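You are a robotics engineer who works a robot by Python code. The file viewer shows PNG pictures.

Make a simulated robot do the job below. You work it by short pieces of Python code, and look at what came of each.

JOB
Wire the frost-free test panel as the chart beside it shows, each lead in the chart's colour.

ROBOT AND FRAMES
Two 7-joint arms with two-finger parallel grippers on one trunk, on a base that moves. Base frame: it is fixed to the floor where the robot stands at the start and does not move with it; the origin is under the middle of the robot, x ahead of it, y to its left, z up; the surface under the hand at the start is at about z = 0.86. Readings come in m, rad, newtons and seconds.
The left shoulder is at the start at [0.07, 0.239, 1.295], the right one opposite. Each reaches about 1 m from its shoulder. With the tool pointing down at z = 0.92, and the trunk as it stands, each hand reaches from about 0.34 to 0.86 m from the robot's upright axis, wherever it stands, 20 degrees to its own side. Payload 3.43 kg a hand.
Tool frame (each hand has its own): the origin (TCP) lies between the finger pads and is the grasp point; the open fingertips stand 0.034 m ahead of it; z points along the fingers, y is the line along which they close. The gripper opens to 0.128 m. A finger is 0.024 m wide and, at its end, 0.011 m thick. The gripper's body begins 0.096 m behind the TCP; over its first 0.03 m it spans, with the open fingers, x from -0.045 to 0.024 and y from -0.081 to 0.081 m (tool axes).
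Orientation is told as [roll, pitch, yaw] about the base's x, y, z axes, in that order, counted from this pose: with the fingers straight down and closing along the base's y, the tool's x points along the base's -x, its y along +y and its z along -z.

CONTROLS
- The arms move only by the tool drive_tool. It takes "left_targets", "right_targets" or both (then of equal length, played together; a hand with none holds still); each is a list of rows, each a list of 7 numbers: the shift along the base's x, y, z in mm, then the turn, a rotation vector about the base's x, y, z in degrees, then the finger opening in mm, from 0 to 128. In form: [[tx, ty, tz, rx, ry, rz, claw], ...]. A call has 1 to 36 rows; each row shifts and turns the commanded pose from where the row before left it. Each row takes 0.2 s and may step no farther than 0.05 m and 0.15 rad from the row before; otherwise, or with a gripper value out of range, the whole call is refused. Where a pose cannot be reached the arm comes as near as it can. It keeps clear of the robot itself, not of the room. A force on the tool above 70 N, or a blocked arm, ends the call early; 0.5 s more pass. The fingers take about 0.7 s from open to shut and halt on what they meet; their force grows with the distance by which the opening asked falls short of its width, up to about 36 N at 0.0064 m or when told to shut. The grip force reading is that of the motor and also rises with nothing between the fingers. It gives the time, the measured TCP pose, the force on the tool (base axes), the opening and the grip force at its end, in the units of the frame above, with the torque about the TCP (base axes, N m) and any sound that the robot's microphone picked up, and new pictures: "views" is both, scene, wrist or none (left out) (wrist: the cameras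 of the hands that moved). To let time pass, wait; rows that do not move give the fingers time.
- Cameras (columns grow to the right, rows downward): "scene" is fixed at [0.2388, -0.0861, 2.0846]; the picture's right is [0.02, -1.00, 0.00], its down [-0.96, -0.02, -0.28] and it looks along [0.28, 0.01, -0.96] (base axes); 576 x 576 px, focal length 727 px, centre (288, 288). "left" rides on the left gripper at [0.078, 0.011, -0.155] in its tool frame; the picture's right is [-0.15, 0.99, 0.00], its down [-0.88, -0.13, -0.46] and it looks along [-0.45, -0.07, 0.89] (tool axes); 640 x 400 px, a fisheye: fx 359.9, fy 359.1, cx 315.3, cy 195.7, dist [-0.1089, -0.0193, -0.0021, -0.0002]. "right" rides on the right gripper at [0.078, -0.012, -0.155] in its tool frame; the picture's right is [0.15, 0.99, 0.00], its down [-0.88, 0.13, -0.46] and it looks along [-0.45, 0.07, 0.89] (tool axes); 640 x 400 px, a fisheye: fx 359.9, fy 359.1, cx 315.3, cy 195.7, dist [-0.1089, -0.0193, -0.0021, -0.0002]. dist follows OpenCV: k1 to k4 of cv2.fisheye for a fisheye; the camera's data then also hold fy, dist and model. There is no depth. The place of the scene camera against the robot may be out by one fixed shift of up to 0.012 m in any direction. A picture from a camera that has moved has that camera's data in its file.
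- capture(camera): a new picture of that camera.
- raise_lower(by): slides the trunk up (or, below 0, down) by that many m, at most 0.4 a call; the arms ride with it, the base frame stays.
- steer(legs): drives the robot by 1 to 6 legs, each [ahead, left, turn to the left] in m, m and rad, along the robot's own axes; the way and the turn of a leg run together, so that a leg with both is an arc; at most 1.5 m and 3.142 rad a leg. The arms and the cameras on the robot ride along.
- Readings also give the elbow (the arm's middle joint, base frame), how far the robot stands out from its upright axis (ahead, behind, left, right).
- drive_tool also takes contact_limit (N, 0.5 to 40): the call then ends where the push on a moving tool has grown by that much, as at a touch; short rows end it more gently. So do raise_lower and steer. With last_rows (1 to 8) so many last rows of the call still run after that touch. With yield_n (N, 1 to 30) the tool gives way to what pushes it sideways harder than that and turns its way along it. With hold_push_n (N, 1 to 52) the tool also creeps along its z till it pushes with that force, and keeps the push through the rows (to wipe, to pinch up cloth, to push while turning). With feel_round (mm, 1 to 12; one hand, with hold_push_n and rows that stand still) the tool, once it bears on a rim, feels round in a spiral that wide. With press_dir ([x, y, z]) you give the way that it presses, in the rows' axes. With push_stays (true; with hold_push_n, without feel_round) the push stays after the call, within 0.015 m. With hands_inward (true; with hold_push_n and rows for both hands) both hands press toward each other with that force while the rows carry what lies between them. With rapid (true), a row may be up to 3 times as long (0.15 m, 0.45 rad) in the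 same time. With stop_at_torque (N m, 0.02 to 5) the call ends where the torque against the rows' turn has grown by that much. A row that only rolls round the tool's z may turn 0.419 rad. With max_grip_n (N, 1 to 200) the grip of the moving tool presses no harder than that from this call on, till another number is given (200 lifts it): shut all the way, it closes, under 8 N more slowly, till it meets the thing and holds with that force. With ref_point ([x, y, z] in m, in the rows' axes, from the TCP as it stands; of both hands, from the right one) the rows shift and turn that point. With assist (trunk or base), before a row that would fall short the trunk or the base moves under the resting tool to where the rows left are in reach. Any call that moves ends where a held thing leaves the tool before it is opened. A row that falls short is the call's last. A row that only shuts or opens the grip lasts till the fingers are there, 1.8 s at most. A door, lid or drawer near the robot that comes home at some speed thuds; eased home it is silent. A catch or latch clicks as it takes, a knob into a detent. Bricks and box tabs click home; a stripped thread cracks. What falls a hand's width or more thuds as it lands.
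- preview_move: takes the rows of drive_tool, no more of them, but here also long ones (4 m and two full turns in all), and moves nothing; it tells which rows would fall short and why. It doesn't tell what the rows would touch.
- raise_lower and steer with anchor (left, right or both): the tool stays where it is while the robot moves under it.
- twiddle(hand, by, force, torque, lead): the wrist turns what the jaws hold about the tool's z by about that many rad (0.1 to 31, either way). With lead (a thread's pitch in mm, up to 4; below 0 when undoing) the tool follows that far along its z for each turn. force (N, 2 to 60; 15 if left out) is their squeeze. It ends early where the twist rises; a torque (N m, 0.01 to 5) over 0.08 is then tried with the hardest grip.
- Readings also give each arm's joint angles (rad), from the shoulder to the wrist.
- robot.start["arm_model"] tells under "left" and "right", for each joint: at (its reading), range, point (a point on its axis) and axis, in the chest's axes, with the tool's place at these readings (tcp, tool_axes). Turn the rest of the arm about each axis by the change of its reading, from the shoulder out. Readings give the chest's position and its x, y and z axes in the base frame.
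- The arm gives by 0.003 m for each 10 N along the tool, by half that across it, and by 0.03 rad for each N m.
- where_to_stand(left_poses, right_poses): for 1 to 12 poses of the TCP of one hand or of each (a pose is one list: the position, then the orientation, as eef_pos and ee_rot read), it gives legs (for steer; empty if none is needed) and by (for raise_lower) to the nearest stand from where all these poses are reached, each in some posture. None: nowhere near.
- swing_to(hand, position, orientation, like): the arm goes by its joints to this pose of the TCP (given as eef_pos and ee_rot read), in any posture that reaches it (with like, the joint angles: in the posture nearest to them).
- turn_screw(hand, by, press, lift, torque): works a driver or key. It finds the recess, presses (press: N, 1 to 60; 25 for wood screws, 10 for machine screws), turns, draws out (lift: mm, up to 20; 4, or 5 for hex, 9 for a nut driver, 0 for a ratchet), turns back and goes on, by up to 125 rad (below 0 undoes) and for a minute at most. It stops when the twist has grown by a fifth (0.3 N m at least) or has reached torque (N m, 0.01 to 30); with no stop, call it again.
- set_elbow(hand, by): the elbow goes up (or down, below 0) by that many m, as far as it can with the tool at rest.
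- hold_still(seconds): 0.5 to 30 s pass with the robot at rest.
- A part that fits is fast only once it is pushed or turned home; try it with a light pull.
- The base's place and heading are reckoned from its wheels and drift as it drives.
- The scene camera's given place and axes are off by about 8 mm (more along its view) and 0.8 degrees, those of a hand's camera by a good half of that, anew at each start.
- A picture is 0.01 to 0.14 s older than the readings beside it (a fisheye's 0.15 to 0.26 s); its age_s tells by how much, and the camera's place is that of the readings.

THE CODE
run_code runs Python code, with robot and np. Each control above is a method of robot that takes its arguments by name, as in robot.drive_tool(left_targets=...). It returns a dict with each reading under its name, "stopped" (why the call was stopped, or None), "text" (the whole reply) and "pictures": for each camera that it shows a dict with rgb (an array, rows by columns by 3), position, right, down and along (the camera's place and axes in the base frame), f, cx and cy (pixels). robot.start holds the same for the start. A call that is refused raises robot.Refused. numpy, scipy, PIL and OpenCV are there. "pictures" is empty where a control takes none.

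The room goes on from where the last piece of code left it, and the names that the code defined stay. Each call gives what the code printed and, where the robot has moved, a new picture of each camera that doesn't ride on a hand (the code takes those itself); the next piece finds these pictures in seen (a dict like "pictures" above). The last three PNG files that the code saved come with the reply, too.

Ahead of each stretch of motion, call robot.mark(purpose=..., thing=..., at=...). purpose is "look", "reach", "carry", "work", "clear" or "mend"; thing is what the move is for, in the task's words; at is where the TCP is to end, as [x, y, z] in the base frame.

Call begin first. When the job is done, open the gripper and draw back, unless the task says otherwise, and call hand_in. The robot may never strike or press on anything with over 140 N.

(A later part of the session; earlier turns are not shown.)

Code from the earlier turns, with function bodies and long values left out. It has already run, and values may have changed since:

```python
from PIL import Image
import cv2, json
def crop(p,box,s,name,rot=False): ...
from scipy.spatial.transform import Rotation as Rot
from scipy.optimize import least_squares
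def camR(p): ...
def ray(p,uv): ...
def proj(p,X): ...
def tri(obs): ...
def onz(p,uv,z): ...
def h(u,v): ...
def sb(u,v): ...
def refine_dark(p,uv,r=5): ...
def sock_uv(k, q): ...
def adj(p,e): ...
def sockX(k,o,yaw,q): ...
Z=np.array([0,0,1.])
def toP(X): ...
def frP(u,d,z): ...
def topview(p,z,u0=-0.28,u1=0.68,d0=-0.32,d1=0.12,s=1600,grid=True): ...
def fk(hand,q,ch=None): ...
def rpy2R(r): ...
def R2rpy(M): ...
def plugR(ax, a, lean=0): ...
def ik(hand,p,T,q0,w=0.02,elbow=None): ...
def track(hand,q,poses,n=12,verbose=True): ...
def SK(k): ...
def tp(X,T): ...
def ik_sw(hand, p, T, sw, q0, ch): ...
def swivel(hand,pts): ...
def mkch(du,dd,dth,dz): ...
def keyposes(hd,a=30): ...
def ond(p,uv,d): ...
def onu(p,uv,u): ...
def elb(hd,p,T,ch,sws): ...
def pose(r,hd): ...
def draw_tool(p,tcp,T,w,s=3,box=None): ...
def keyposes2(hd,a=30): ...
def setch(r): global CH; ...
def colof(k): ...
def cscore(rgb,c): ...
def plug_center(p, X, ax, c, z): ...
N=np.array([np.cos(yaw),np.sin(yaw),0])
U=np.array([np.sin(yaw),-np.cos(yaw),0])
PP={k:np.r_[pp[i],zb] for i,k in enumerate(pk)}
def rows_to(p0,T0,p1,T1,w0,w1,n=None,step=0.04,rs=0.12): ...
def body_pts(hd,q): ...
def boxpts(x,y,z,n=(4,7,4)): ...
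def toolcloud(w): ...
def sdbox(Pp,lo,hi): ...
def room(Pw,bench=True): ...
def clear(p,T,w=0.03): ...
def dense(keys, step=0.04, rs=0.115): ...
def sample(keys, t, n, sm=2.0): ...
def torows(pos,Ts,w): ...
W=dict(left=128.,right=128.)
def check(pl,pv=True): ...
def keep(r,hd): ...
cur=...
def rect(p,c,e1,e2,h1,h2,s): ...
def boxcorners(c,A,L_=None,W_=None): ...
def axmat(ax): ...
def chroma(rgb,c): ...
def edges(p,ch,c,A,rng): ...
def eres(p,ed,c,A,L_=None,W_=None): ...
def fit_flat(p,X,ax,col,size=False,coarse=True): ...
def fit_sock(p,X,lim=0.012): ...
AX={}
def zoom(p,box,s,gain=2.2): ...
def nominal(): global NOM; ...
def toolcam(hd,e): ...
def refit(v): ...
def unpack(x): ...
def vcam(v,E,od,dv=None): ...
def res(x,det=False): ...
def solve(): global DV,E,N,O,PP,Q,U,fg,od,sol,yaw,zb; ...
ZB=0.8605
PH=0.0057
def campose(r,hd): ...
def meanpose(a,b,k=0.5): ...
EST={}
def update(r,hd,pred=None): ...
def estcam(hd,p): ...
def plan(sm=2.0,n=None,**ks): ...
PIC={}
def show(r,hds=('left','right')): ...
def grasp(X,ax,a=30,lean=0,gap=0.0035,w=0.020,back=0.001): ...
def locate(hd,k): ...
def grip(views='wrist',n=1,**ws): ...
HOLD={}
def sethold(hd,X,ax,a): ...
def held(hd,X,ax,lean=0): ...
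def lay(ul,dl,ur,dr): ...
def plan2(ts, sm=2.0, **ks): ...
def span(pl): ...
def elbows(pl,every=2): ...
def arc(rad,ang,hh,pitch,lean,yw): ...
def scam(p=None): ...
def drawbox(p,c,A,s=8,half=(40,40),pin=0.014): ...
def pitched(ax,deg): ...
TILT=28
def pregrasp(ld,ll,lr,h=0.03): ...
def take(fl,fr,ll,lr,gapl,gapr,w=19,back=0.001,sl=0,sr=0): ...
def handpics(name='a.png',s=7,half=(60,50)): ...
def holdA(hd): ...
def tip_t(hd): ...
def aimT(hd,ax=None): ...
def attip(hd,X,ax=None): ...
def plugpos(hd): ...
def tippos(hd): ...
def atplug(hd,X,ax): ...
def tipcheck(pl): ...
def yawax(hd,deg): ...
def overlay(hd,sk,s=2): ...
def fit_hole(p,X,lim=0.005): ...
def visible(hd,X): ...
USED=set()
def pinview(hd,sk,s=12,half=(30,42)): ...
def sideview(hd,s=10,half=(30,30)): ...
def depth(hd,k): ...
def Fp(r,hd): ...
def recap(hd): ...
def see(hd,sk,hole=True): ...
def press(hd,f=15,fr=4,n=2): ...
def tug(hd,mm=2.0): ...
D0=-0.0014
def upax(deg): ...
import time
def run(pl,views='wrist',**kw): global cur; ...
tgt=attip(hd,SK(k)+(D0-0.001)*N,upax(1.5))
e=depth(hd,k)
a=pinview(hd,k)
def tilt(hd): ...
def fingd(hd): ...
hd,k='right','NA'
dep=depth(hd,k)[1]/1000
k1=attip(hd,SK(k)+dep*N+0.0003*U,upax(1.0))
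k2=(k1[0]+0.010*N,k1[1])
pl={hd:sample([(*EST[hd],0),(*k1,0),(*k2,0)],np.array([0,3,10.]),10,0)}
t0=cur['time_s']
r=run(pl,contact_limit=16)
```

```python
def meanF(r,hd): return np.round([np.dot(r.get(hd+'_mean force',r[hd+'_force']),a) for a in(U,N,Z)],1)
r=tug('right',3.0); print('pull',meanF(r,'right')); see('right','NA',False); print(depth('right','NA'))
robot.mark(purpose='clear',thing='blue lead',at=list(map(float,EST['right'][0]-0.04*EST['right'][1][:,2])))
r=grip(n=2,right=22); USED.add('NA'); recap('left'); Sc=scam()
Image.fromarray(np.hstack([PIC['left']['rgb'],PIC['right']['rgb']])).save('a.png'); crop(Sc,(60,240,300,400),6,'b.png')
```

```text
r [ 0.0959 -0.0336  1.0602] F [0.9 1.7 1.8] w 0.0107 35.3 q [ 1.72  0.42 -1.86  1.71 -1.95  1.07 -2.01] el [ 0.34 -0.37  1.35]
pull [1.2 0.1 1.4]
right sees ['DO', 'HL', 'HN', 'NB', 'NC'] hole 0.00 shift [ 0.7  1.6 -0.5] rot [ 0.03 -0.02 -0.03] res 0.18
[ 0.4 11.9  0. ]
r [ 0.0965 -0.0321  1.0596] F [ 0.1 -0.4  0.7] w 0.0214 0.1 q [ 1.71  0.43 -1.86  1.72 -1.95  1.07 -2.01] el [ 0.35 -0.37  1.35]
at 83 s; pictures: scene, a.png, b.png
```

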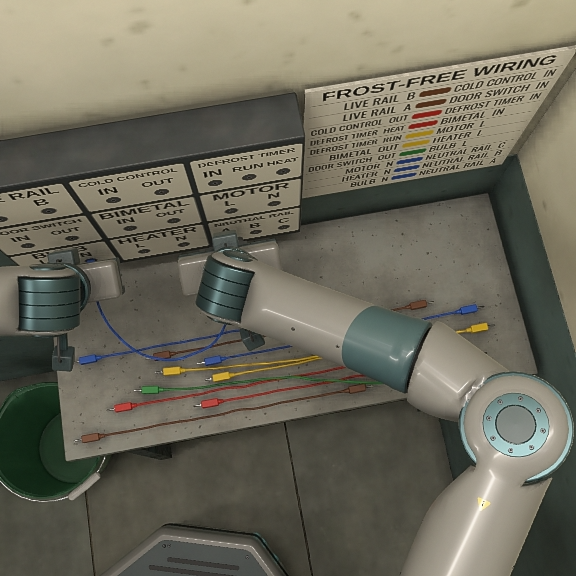

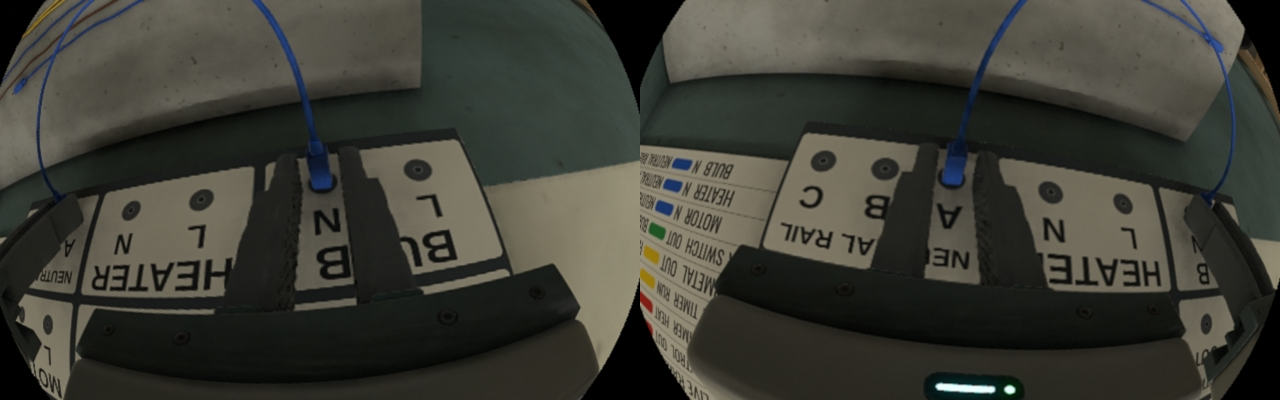

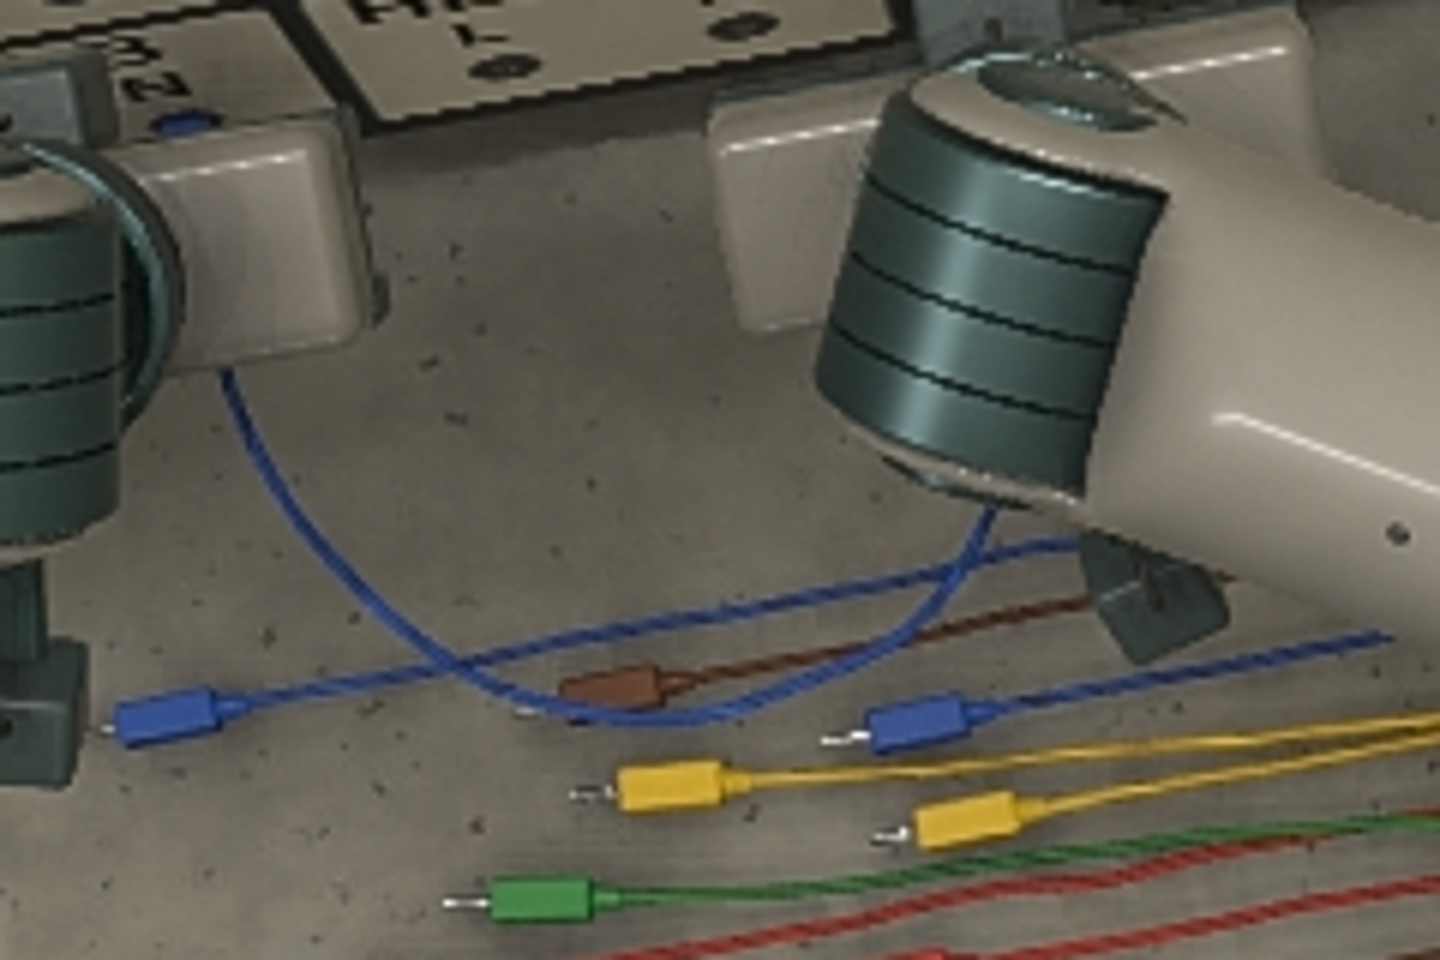

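```python
from scipy.interpolate import BSpline
def spl(cp,n=120):
    m=len(cp); t=np.r_[[0]*3,np.linspace(0,1,m-2),[1]*3]; return BSpline(t,cp,3)(np.linspace(0,1,n))
def fit_loop(a,b,obs,init):
    def f(x):
        cp=np.vstack([a,x.reshape(-1,3),b]); c=spl(cp); r=[]
        for p,pts in obs:
            uv=proj(p,c)
            for q_ in pts:
                A_=uv[:-1];B_=uv[1:];t=np.clip(((q_-A_)*(B_-A_)).sum(1)/((B_-A_)**2).sum(1),0,1); r.append(np.linalg.norm(A_+t[:,None]*(B_-A_)-q_,axis=1).min())
        seg=np.linalg.norm(np.diff(c,axis=0),axis=1)
        return np.r_[r,(seg.sum()-0.394)*500,np.diff(cp,2,axis=0).ravel()*12,(seg-seg.mean())[::6]*300]
    s=least_squares(f,init.ravel(),x_scale=0.01); c=spl(np.vstack([a,s.x.reshape(-1,3),b])); print('rms',np.sqrt(np.mean(s.fun**2))); return c
cs=lambda u,v:np.array([60+u/6-.5,240+v/6-.5])
obs=[(Sc,[cs(*x) for x in[(226,372),(260,465),(320,548),(400,622),(500,688),(600,718),(680,722),(760,702),(850,664),(930,608),(990,512)]]),
     (PIC['left'],np.array([(313,135),(303,90),(287,45),(260,3),(92,2),(65,35),(45,80),(38,130),(45,172),(55,193)],float)),
     (PIC['right'],np.array([(962,135),(972,85),(990,42),(1020,2),(1186,2),(1212,35),(1230,90),(1233,130),(1225,170),(1213,193)],float)-[640,0])]
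a=SK('UN')-0.038*N;b=SK('NA')-0.038*N
init=np.array([frP(-.11,-.07,1.02),frP(-.09,-.12,.98),frP(-.04,-.15,.94),frP(.03,-.15,.94),frP(.08,-.12,.98),frP(.097,-.07,1.02)])
LOOP={'UN':fit_loop(a,b,obs,init)}; print(np.round(toP(LOOP['UN'][::8]),3))
```

```text
rms 0.7495173810738771
[[-0.11  -0.038  1.027]
 [-0.109 -0.065  1.021]
 [-0.105 -0.086  1.011]
 [-0.097 -0.104  0.999]
 [-0.084 -0.123  0.988]
 [-0.067 -0.139  0.977]
 [-0.047 -0.151  0.966]
 [-0.026 -0.156  0.956]
 [-0.004 -0.155  0.949]
 [ 0.017 -0.152  0.947]
 [ 0.035 -0.147  0.954]
 [ 0.052 -0.138  0.966]
 [ 0.069 -0.125  0.981]
 [ 0.084 -0.103  0.998]
 [ 0.095 -0.073  1.014]]
at 83 s; pictures: none, as the robot has not moved
```

```python
PLUGS={'UN','NA'}
def tooldist(p,T,X,w=0.02):
    x=(np.array(X)-p)@T
    d=dict(house=sdbox(x,(-.04,-.068,-.165),(.024,.068,-.096)),cam=sdbox(x,(.024,-.02,-.18),(.1,.02,-.138)),fing=np.minimum(sdbox(x,(-.012,-w/2-.012,0),(.012,w/2+.012,.034)),sdbox(x,(-.012,-w/2-.022,-.096),(.012,w/2+.022,0))),
       wrist=np.maximum(np.hypot(x[:,0],x[:,1])-.055,np.abs(x[:,2]+.228)-.063))
    k=min(d,key=lambda k:d[k].min()); return round(float(d[k].min()),3),k
def plugcheck(pl,skip=(),start=0):
    for hd,(pos,Ts,w) in pl.items():
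        best=(9,)
        for k in USED:
            if k in skip: continue
            X=SK(k)-np.linspace(0,0.038,5)[:,None]*N
            for i in range(start,len(pos)):
                d=tooldist(pos[i],Ts[i],X,max(w[i],12)/1000)
                if d[0]-0.006<best[0]: best=(round(d[0]-0.006,3),d[1],k,i)
        lb=(9,)
        for k,c in LOOP.items():
            for i in range(max(start,2),len(pos)):
                d=tooldist(pos[i],Ts[i],c[6:-6],max(w[i],12)/1000)
                if d[0]<lb[0]: lb=(*d,k,i)
        print(hd,'to seated plugs',best,'to loops',lb)
(kl_,kr_),gl,gr=pregrasp('b2',14,0)
def away(hd,d=0.04): p,T=EST[hd]; return (p-d*T[:,2],T,W[hd])
kl=[away('left'),(kl_[0]+0.085*Z-0.03*N,plugR(yawax('left',75),TILT,-10),24),kl_]
kr=[away('right'),(kr_[0]+0.085*Z-0.03*N-0.01*U,plugR(yawax('right',75),TILT,0),24),kr_]
pl=plan2([1.5,11,3],left=kl,right=kr); check(pl); elbows(pl); plugcheck(pl,start=2)
for hd,g in(('left',gl),('right',gr)): print(hd,clear(*g),[tooldist(*g,SK(k)-np.linspace(0,0.038,5)[:,None]*N) for k in USED],tooldist(*g,LOOP['UN']))
```

```text
left 18 rows; least room (0.0334, 'house/panel') at 0 end (0.0805, 'house/panel')
right 18 rows; least room (0.039, 'house/panel') at 18 end (0.039, 'house/panel')
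hands apart 0.043
every row is in reach
left elbow umax -0.332 forearm to panel 0.086 j6max 1.63 err 0.0000 q [ 1.63  0.27 -2.1   1.81 -1.72  1.59  0.36]
right elbow umax 0.371 forearm to panel 0.060 j6max 1.58 err 0.0000 q [ 1.52  0.4  -1.92  1.46 -1.93  1.55 -0.74]
left to seated plugs (0.017, 'fing', 'UN', 2) to loops (0.011, 'fing', 'UN', 18)
right to seated plugs (0.012, 'fing', 'NA', 2) to loops (0.006, 'cam', 'UN', 18)
left (0.073, 'house/panel') [(0.043, 'house'), (0.118, 'cam')] (-0.01, 'house')
right (0.039, 'house/panel') [(0.198, 'cam'), (0.05, 'wrist')] (-0.004, 'cam')
at 83 s; pictures: scene
```

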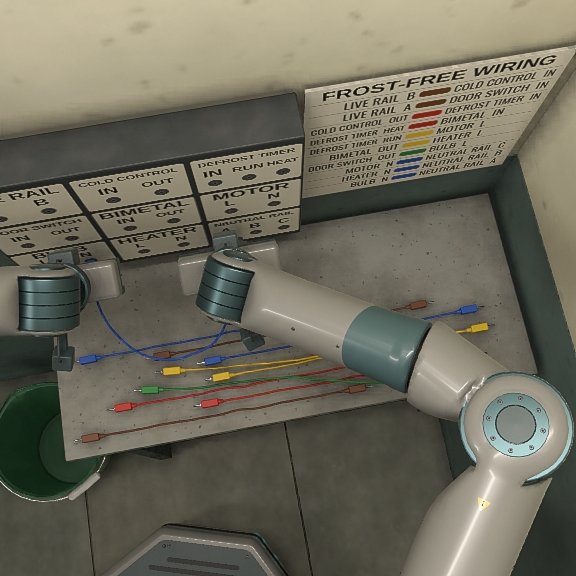

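```python
robot.mark(purpose='reach',thing='blue lead (HEATER N - NEUTRAL RAIL B)',at=list(map(float,gl[0])))
r=run(pl); HOLD.clear()
def locboth(ld):
    fl=locate('left',ld+'l'); fr=locate('right',ld+'r')
    Image.fromarray(np.hstack([drawbox(PIC['left'],fl['c'],axmat(fl['ax']),5,(90,70)),drawbox(PIC['right'],fr['c'],axmat(fr['ax']),5,(90,70))])).save('a.png')
    return fl,fr
fl,fr=locboth('b2')
```

```text
l [-0.1514 -0.1297  0.9331] F [ 0.4 -0.4  0.3] w 0.0236 0.1 q [ 1.62  0.27 -2.08  1.8  -1.72  1.61  0.36] el [-0.33 -0.14  1.3 ]
r [ 0.253  -0.1066  0.9294] F [-0.9  0.9 -0.2] w 0.0234 0.1 q [ 1.51  0.4  -1.91  1.46 -1.94  1.56 -0.74] el [ 0.34 -0.36  1.26]
b2l moved [0.5 1.1 0. ] turn 1.9 69 0.68
b2r moved [ 0.6 -0.1  0. ] turn 1.5 79 0.31
at 87 s; pictures: scene, a.png
```

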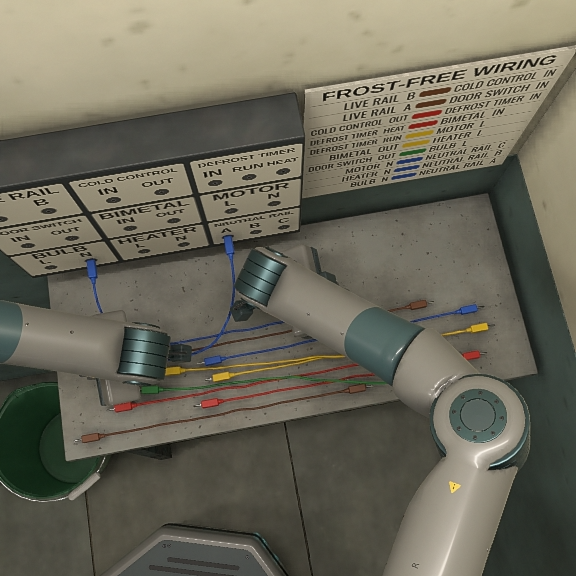

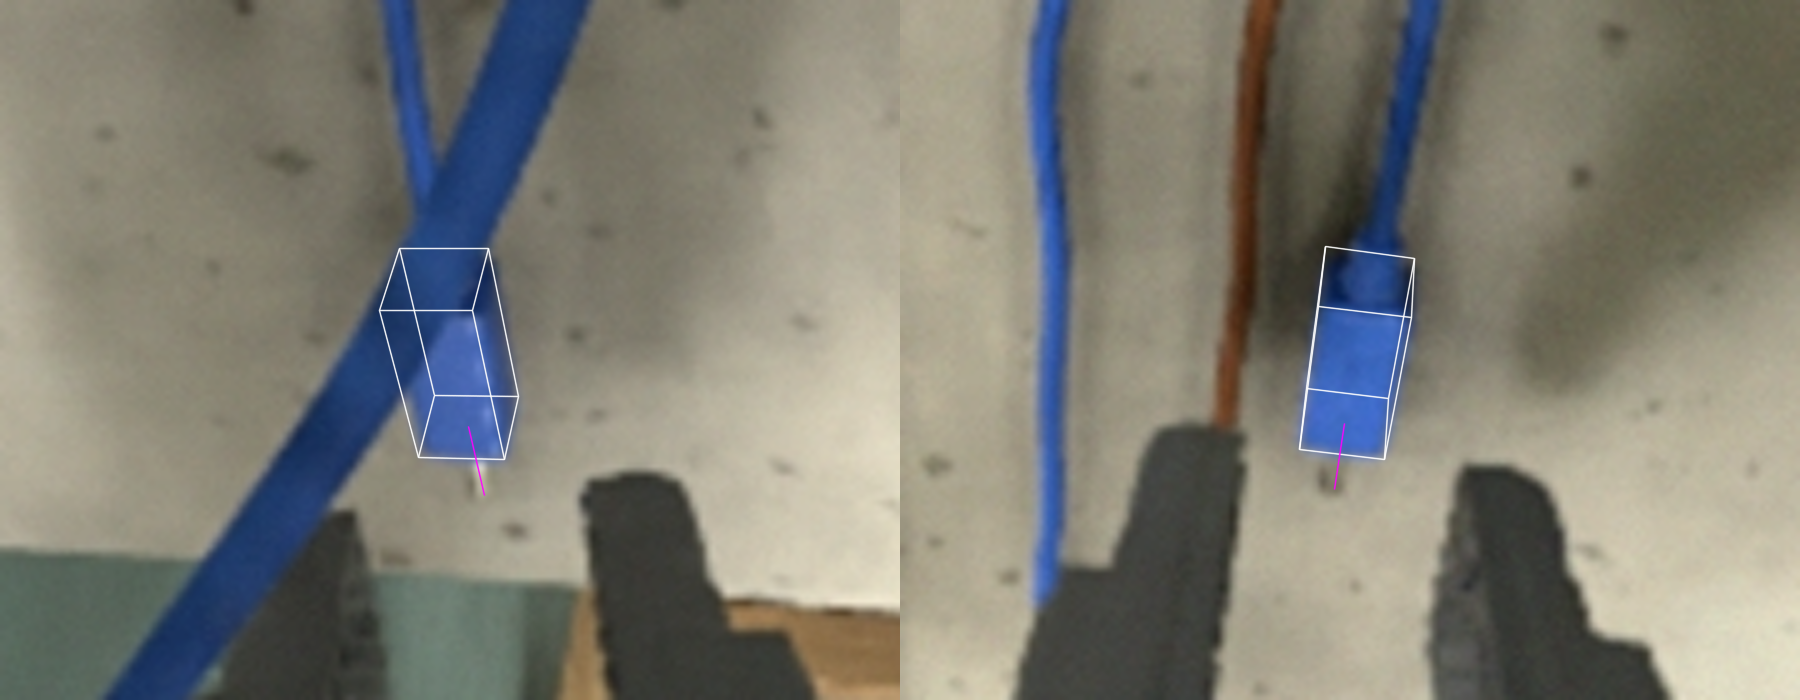

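```python
fl['c']=(fl['c']+np.r_[PP['b2l'][:2],ZB+PH])/2; fl['ax']=AX['b2l']; fr['ax']=(fr['ax']+AX['b2r'])/2
r=take(fl,fr,13,0,0.0005,0.0035,w=17,sr=0.001)
if r: handpics()
```

```text
left 5 rows; least room (0.0695, 'house/panel') at 5 end (0.0695, 'house/panel')
right 5 rows; least room (0.0389, 'house/panel') at 3 end (0.0389, 'house/panel')
hands apart 0.047
l [-0.1511 -0.1204  0.8997] F [-0.3  0.3  0.5] w 0.0167 0.1 q [ 1.56  0.26 -2.1   1.73 -1.76  1.58  0.32] el [-0.33 -0.14  1.28]
r [ 0.2536 -0.1058  0.8992] F [0.6 0.6 0.2] w 0.0168 0.0 q [ 1.47  0.38 -1.92  1.42 -1.97  1.52 -0.75] el [ 0.33 -0.36  1.24]
height left over [ 0.0001 -0.0002]
l [-0.1511 -0.1209  0.9004] F [-0.6 -1.1  4.9] w 0.0109 35.9 q [ 1.57  0.26 -2.1   1.73 -1.75  1.58  0.32] el [-0.33 -0.14  1.28]
r [ 0.2538 -0.1059  0.8998] F [-0.3  0.2  0.3] w 0.0108 35.8 q [ 1.47  0.38 -1.92  1.42 -1.97  1.52 -0.75] el [ 0.33 -0.36  1.24]
{'left': {'c': array([0.0011, 0.    , 0.0381]), 'a': 28}, 'right': {'c': array([0.0007, 0.    , 0.0377]), 'a': 28}}
at 90 s; pictures: scene, a.png
```

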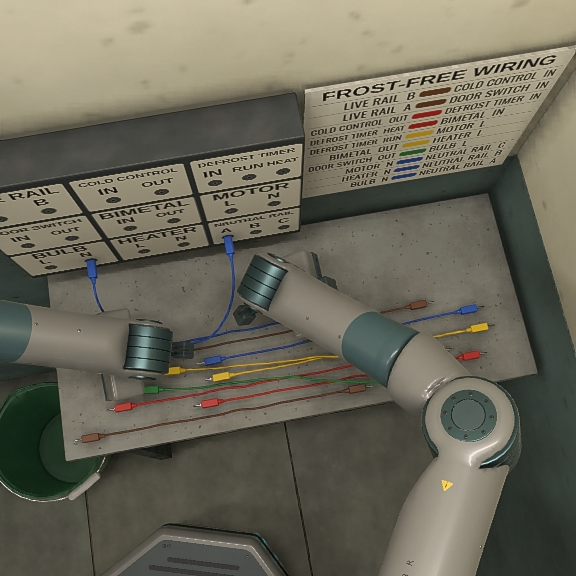

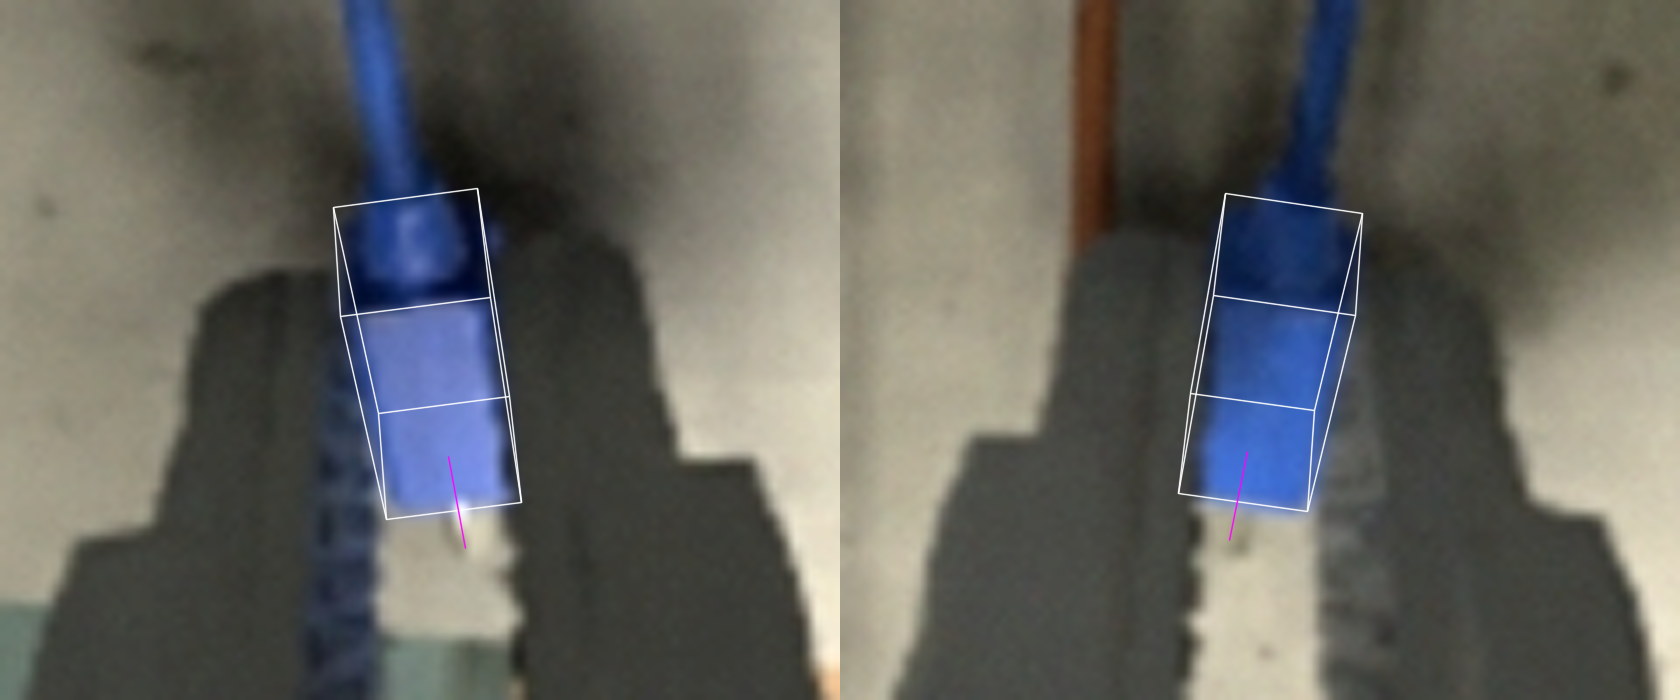

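```python
def plugkey(hd,u,d,z,yw,lean=0):
    ax=yawax(hd,yw); T=Rot.from_rotvec(ax*np.radians(lean*(-1 if hd=='left' else 1))).as_matrix()@aimT(hd,ax)
    return (frP(u,d,z)-T@HOLD[hd]['c'],T,0)
def lift(hd,dz,dd): p,T=EST[hd]; return (p+dz*Z+dd*N,T,0)
ul,dl,_=toP(plugpos('left')); ur,dr,_=toP(plugpos('right'))
kl=[lift('left',0.03,-0.01),plugkey('left',ul+0.003,-0.205,0.915,90,8),plugkey('left',ul+0.04,-0.20,1.03,62),(*attip('left',SK('HN')-0.05*N+0.025*Z-0.01*U),0),(*attip('left',SK('HN')-0.011*N,upax(1)),0)]
kr=[lift('right',0.03,-0.01),plugkey('right',ur-0.003,-0.205,0.915,90),plugkey('right',ur,-0.20,1.03,62),plugkey('right',0.25,-0.095,1.06,0),plugkey('right',0.245,-0.075,1.055,0)]
pl=plan2([1.5,3,4.5,9.5,2],left=kl,right=kr); check(pl); span(pl); o_=elbows(pl); tipcheck(pl); plugcheck(pl)
```

```text
left 23 rows; least room (0.0676, 'house/panel') at 23 end (0.0676, 'house/panel')
right 23 rows; least room (0.0386, 'house/panel') at 0 end (0.1018, 'house/panel')
hands apart 0.027
every row is in reach
span [0.439 0.439 0.439 0.438 0.436 0.434 0.43  0.423 0.416 0.409 0.4   0.386 0.37  0.353 0.336 0.319 0.301 0.283 0.266 0.248 0.233 0.225 0.221 0.22 ]
left elbow umax -0.289 forearm to panel 0.086 j6max 1.72 err 0.0000 q [ 1.79  0.17 -1.93  1.69 -1.9   1.35 -1.26]
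right elbow umax 0.452 forearm to panel 0.068 j6max 1.65 err 0.0000 q [ 1.78  0.76 -1.86  1.82 -1.83  1.05 -2.28]
left tip d max -0.0110
right tip d max -0.0475
left to seated plugs (0.035, 'house', 'UN', 0) to loops (0.003, 'house', 'UN', 2)
right to seated plugs (0.044, 'wrist', 'NA', 0) to loops (0.006, 'cam', 'UN', 2)
at 90 s; pictures: scene
```

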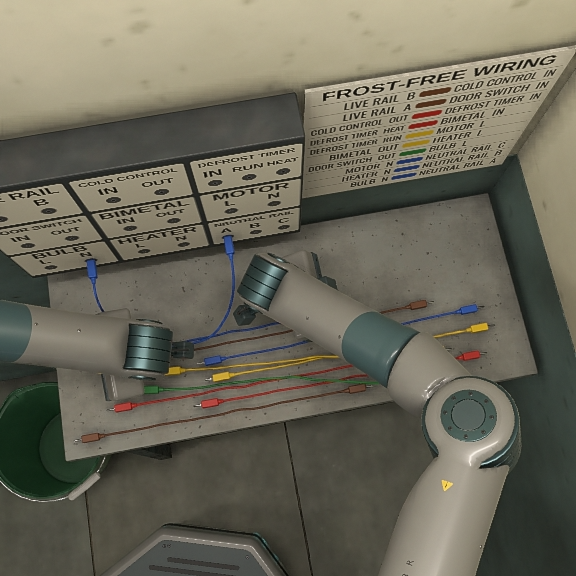

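```python
kl[2]=plugkey('left',ul+0.025,-0.20,1.03,60); kr[2]=plugkey('right',ur,-0.20,1.03,60)
pl=plan2([1.5,3,4.5,9.5,2],left=kl,right=kr); check(pl); span(pl)
robot.mark(purpose='carry',thing='blue lead to HEATER N and NEUTRAL RAIL B',at=list(map(float,kl[-1][0])))
r=run(pl); see('left','HN'); print(depth('left','HN'),tilt('left'))
Image.fromarray(np.hstack([pinview('left','HN'),sideview('left',14,(36,36))])).save('a.png')
Image.fromarray(np.hstack([PIC['left']['rgb'],PIC['right']['rgb']])).save('b.png')
```

```text
left 23 rows; least room (0.0676, 'house/panel') at 23 end (0.0676, 'house/panel')
right 23 rows; least room (0.0386, 'house/panel') at 0 end (0.1018, 'house/panel')
hands apart 0.033
every row is in reach
span [0.439 0.439 0.439 0.438 0.436 0.434 0.432 0.428 0.424 0.42  0.413 0.4   0.382 0.364 0.345 0.326 0.307 0.288 0.269 0.249 0.234 0.225 0.221 0.22 ]
l [ 0.0291 -0.0557  1.0599] F [ 0.   0.2 -0.4] w 0.0109 36.6 q [ 1.78  0.18 -1.92  1.7  -1.91  1.37 -1.26] el [-0.3  -0.15  1.37]
r [ 0.2451 -0.0923  1.0884] F [ 0.  -0.4 -0.2] w 0.0108 35.8 q [ 1.8   0.76 -1.89  1.84 -1.84  1.03 -2.26] el [ 0.44 -0.48  1.36]
left sees ['DI', 'UL', 'HL', 'NB', 'NC'] hole 0.78 shift [ 0.7  0.7 -1.1] rot [-0.02  0.03 -0.03] res 0.19
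[ -0.2 -10.1  -1.1] [0.  0.8]
at 95 s; pictures: scene, a.png, b.png
```

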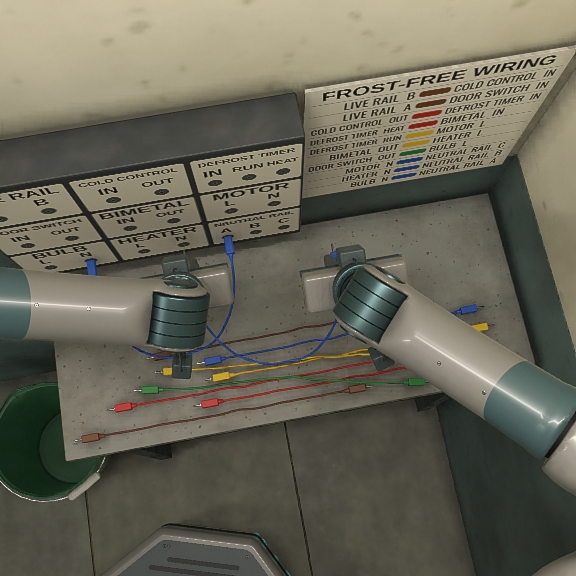

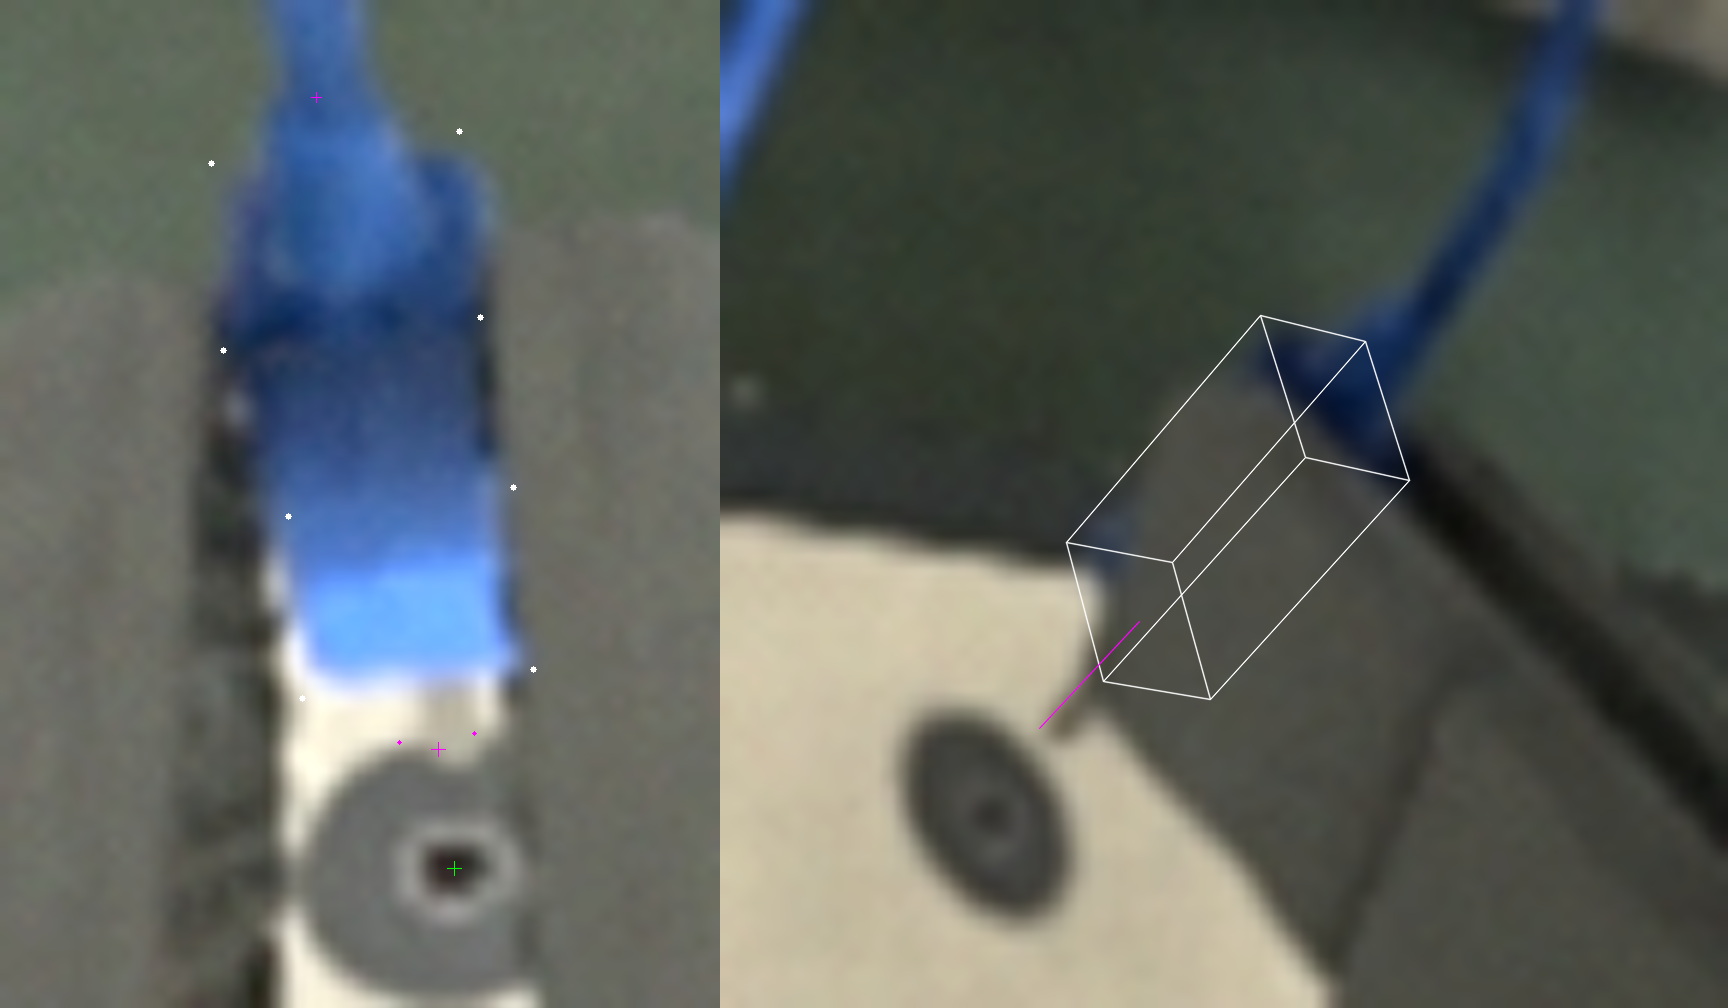

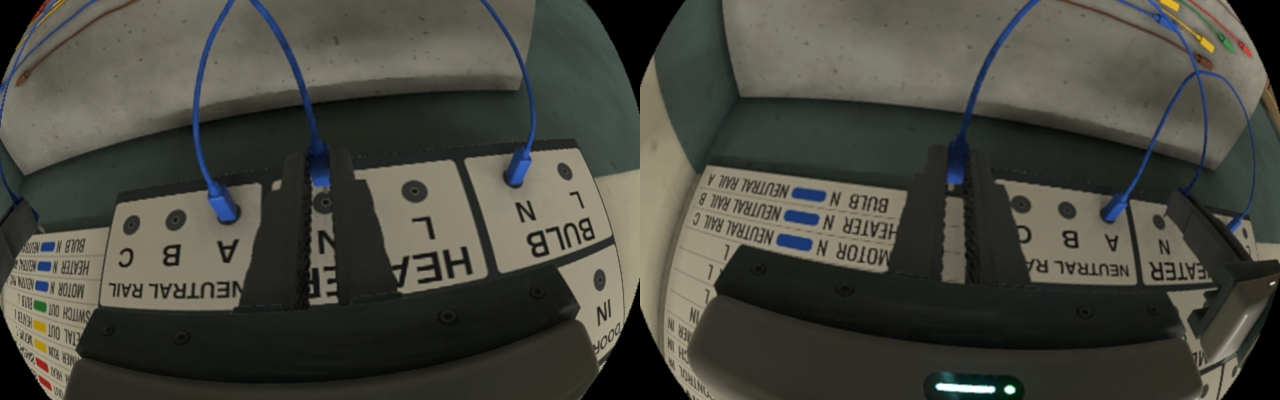

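```python
FULL=dict(UN='BULB N',UL='BULB L',HL='HEATER L',HN='HEATER N',NA='NEUTRAL RAIL A',NB='NEUTRAL RAIL B',NC='NEUTRAL RAIL C',DI='DOOR SWITCH IN',DO='DOOR SWITCH OUT',BI='BIMETAL IN',BO='BIMETAL OUT',ML='MOTOR L',MN='MOTOR N',LA='LIVE RAIL A',LB='LIVE RAIL B',CI='COLD CONTROL IN',CO='COLD CONTROL OUT',TI='DEFROST TIMER IN',TR='DEFROST TIMER RUN',TH='DEFROST TIMER HEAT')
def insert(hd,k,col,stage=True):
    robot.mark(purpose='work',thing='%s plug into %s'%(col,FULL[k]),at=list(map(float,attip(hd,SK(k)+0.012*N)[0])))
    if stage:
        r=run(plan2([2],sm=0,**{hd:[(*attip(hd,SK(k)+(D0-0.003)*N,upax(1)),0)]})); see(hd,k,False); print('at mouth',depth(hd,k))
    a=pinview(hd,k)
    k1=attip(hd,SK(k)+(D0-0.001)*N,upax(1)); k2=(k1[0]+0.025*N,k1[1])
    pl={hd:sample([(*EST[hd],0),(*k1,0),(*k2,0)],np.array([0,1,11.]),11,0)}
    t0=cur['time_s']; r=run(pl,contact_limit=16); snap='snap' in r['text']; see(hd,k,False); e=depth(hd,k); print('took %.1f'%(r['time_s']-t0),'snap',snap,e,tilt(hd),fingd(hd))
    Image.fromarray(np.hstack([a,pinview(hd,k)])).save('a.png')
    return snap
def finish(hd,k):
    f=Fp(cur,hd)[1]; mm=float(np.clip((3.0-f)/2.2,2,4.5)); d0=depth(hd,k)[1]
    r=tug(hd,mm); see(hd,k,False); e=depth(hd,k); F=meanF(r,hd); print('pull %.1f mm'%mm,F,'depth',d0,'->',e[1])
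    ok=F[1]>0.8 and e[1]>d0-1.0
    if ok: USED.add(k)
    return ok
HOLD['left']['c'][1]+=0.0007
ok=insert('left','HN','blue') and finish('left','HN'); print(ok)
```

```text
l [ 0.0306 -0.0497  1.0596] F [-0.1  1.   0. ] w 0.0109 35.6 q [ 1.78  0.18 -1.92  1.68 -1.91  1.36 -1.27] el [-0.3  -0.15  1.37]
left sees ['DI', 'UL', 'HL', 'NB', 'NC'] hole 0.00 shift [-0.3 -0.9 -0.8] rot [-0.01  0.03  0.  ] res 0.16
at mouth [-0.6 -5.7 -1.2]
STOPPED stopped in row 11 (left hand): the force on the tool changed by as much as was asked; the commanded pose now lies on the row's line, as far along as the tool got
['heard: snap', "stopped in row 11 (left hand): the force on the tool changed by as much as was asked; the commanded pose now lies on the row's line, as far along as the tool got"]
l [ 0.03   -0.0336  1.0622] F [-3.2 -5.2  3. ] w 0.0109 35.9 q [ 1.77  0.18 -1.92  1.61 -1.88  1.35 -1.34] el [-0.29 -0.15  1.37]
left sees ['UL', 'HL', 'NB', 'NC'] hole 0.00 shift [ 1.4  1.3 -0.8] rot [-0.06 -0.01 -0.03] res 0.28
took 2.8 snap True [ 0.2 12.2  0.8] [-0.2  0. ] [-5.6 -5.7]
l [ 0.0311 -0.035   1.0608] F [-1.8  1.7  0.8] w 0.0109 35.9 q [ 1.77  0.18 -1.92  1.63 -1.91  1.35 -1.31] el [-0.3  -0.15  1.37]
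left sees ['UL', 'HL', 'NB', 'NC'] hole 0.00 shift [0.3 2.3 0.2] rot [-0.2  -0.05  0.07] res 0.39
pull 3.7 mm [-2.3  1.2  2.3] depth 12.2 -> 12.0
True
at 100 s; pictures: scene, a.png
```

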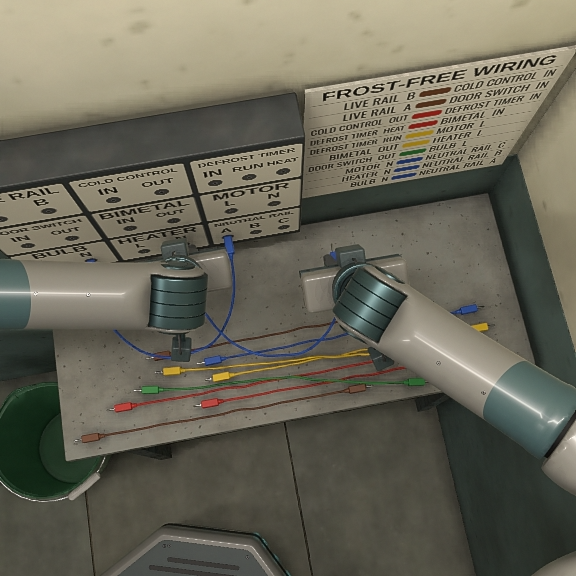

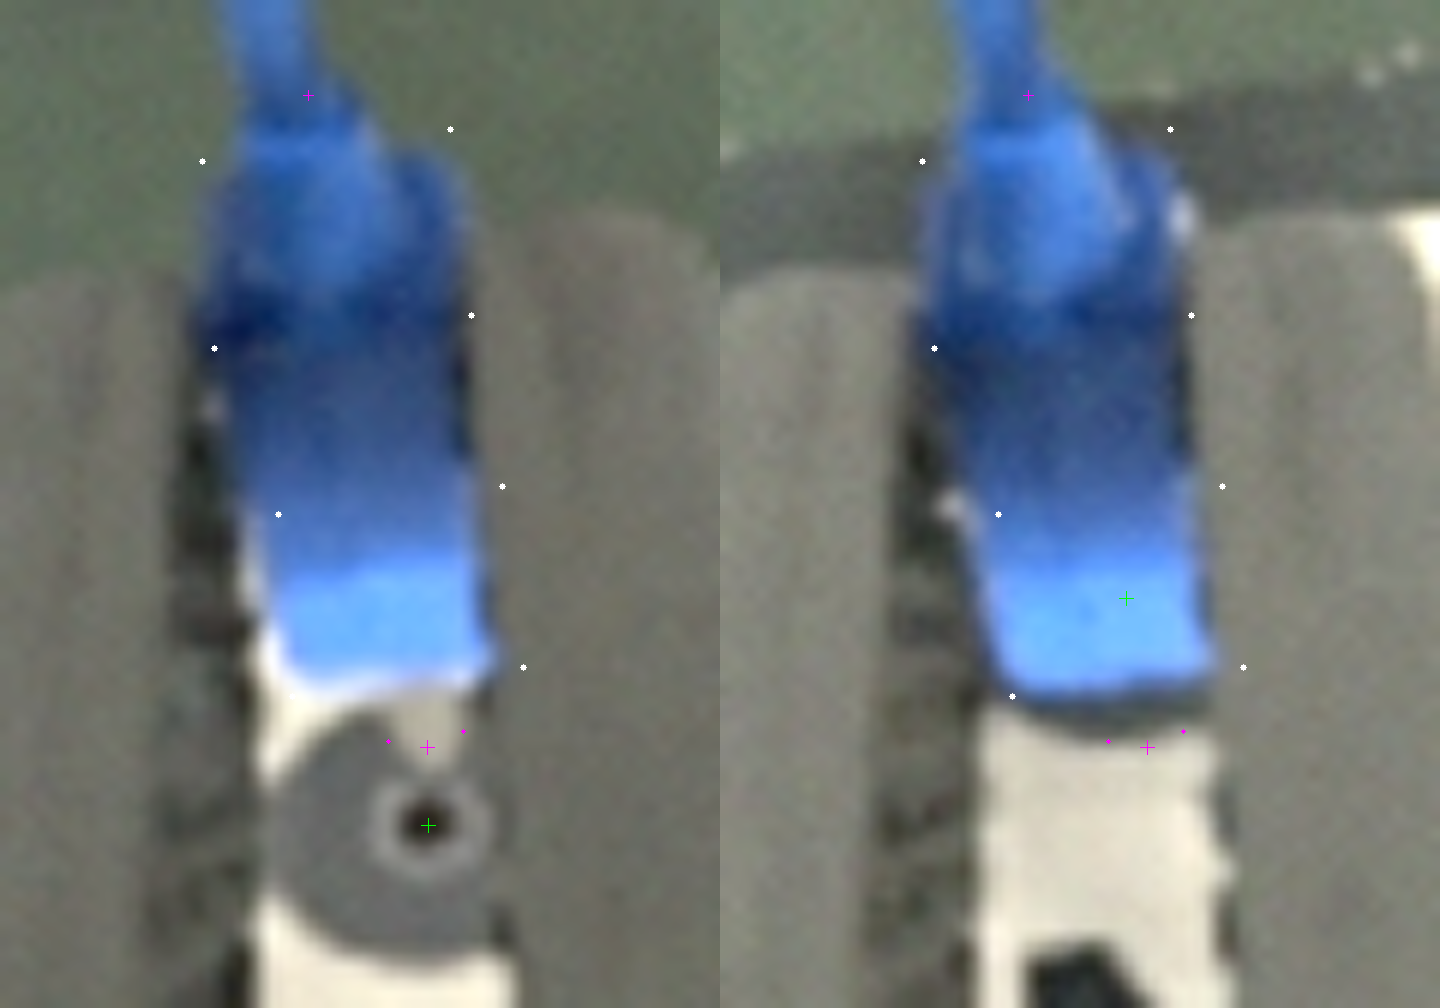

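```python
def swap(hd1,wait,hd2,k2,via=None,go=True):
    # hd1 lets go and draws back to wait; hd2 comes to its socket
    robot.mark(purpose='clear',thing='seated plug',at=list(map(float,wait[0])))
    grip(views='none',n=2,**{hd1:21}); HOLD.pop(hd1)
    a1=away(hd1,0.035); s=SK(k2)
    v2=via or attip(hd2,s-0.03*N+0.012*Z+(0.03 if hd2=='right' else -0.03)*U,upax(1))
    pl=plan2([2,4.5,2],**{hd1:[a1,(a1[0]*0.1+wait[0]*0.9,wait[1],21),(*wait,21)],hd2:[(*EST[hd2],0),(*v2,0),(*attip(hd2,s-0.011*N,upax(1)),0)]})
    check(pl); o_=elbows(pl); tipcheck(pl); plugcheck(pl,start=2)
    return pl
def arrive(pl,hd,k,col):
    robot.mark(purpose='carry',thing='%s plug to %s'%(col,FULL[k]),at=list(map(float,pl[hd][0][-1])))
    run(pl); see(hd,k); print(depth(hd,k),tilt(hd))
    Image.fromarray(np.hstack([pinview(hd,k),cv2.resize(PIC[hd]['rgb'][:,100:540],(1109,1008),interpolation=cv2.INTER_CUBIC)])).save('a.png')
pl=swap('left',(frP(-0.065,-0.16,1.09),plugR(yawax('left',15),TILT)),'right','NB')
arrive(pl,'right','NB','blue')
```

```text
l [ 0.0316 -0.0334  1.061 ] F [-0.1 -0.1  0.8] w 0.021 0.0 q [ 1.77  0.18 -1.92  1.63 -1.91  1.35 -1.32] el [-0.3  -0.15  1.37]
left 11 rows; least room (0.0442, 'house/panel') at 0 end (0.1518, 'house/panel')
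right 11 rows; least room (0.0677, 'house/panel') at 11 end (0.0677, 'house/panel')
hands apart 0.071
every row is in reach
left elbow umax -0.294 forearm to panel 0.090 j6max 1.57 err 0.0000 q [ 1.87  0.28 -1.89  2.1  -1.79  1.57 -0.77]
right elbow umax 0.443 forearm to panel 0.124 j6max 1.05 err 0.0000 q [ 1.73  0.53 -1.88  1.79 -1.94  1.05 -2.04]
right tip d max -0.0110
left to seated plugs (0.008, 'fing', 'HN', 2) to loops (0.059, 'fing', 'UN', 2)
right to seated plugs (0.019, 'fing', 'NA', 11) to loops (0.033, 'fing', 'UN', 11)
l [-0.0654 -0.161   1.0903] F [ 0.4  0.7 -0.4] w 0.021 0.1 q [ 1.86  0.27 -1.89  2.11 -1.8   1.58 -0.76] el [-0.33 -0.16  1.41]
r [ 0.1397 -0.0572  1.0599] F [ 0.1  0.5 -0.3] w 0.0108 36.0 q [ 1.72  0.54 -1.86  1.79 -1.96  1.06 -2.03] el [ 0.38 -0.4   1.35]
right sees ['DO', 'UL', 'HL', 'NC'] hole 0.64 shift [ 0.5  0.9 -1. ] rot [ 0.01  0.03 -0.11] res 0.50
[  0.1 -11.1  -0.5] [0.2 1. ]
at 103 s; pictures: scene, a.png
```

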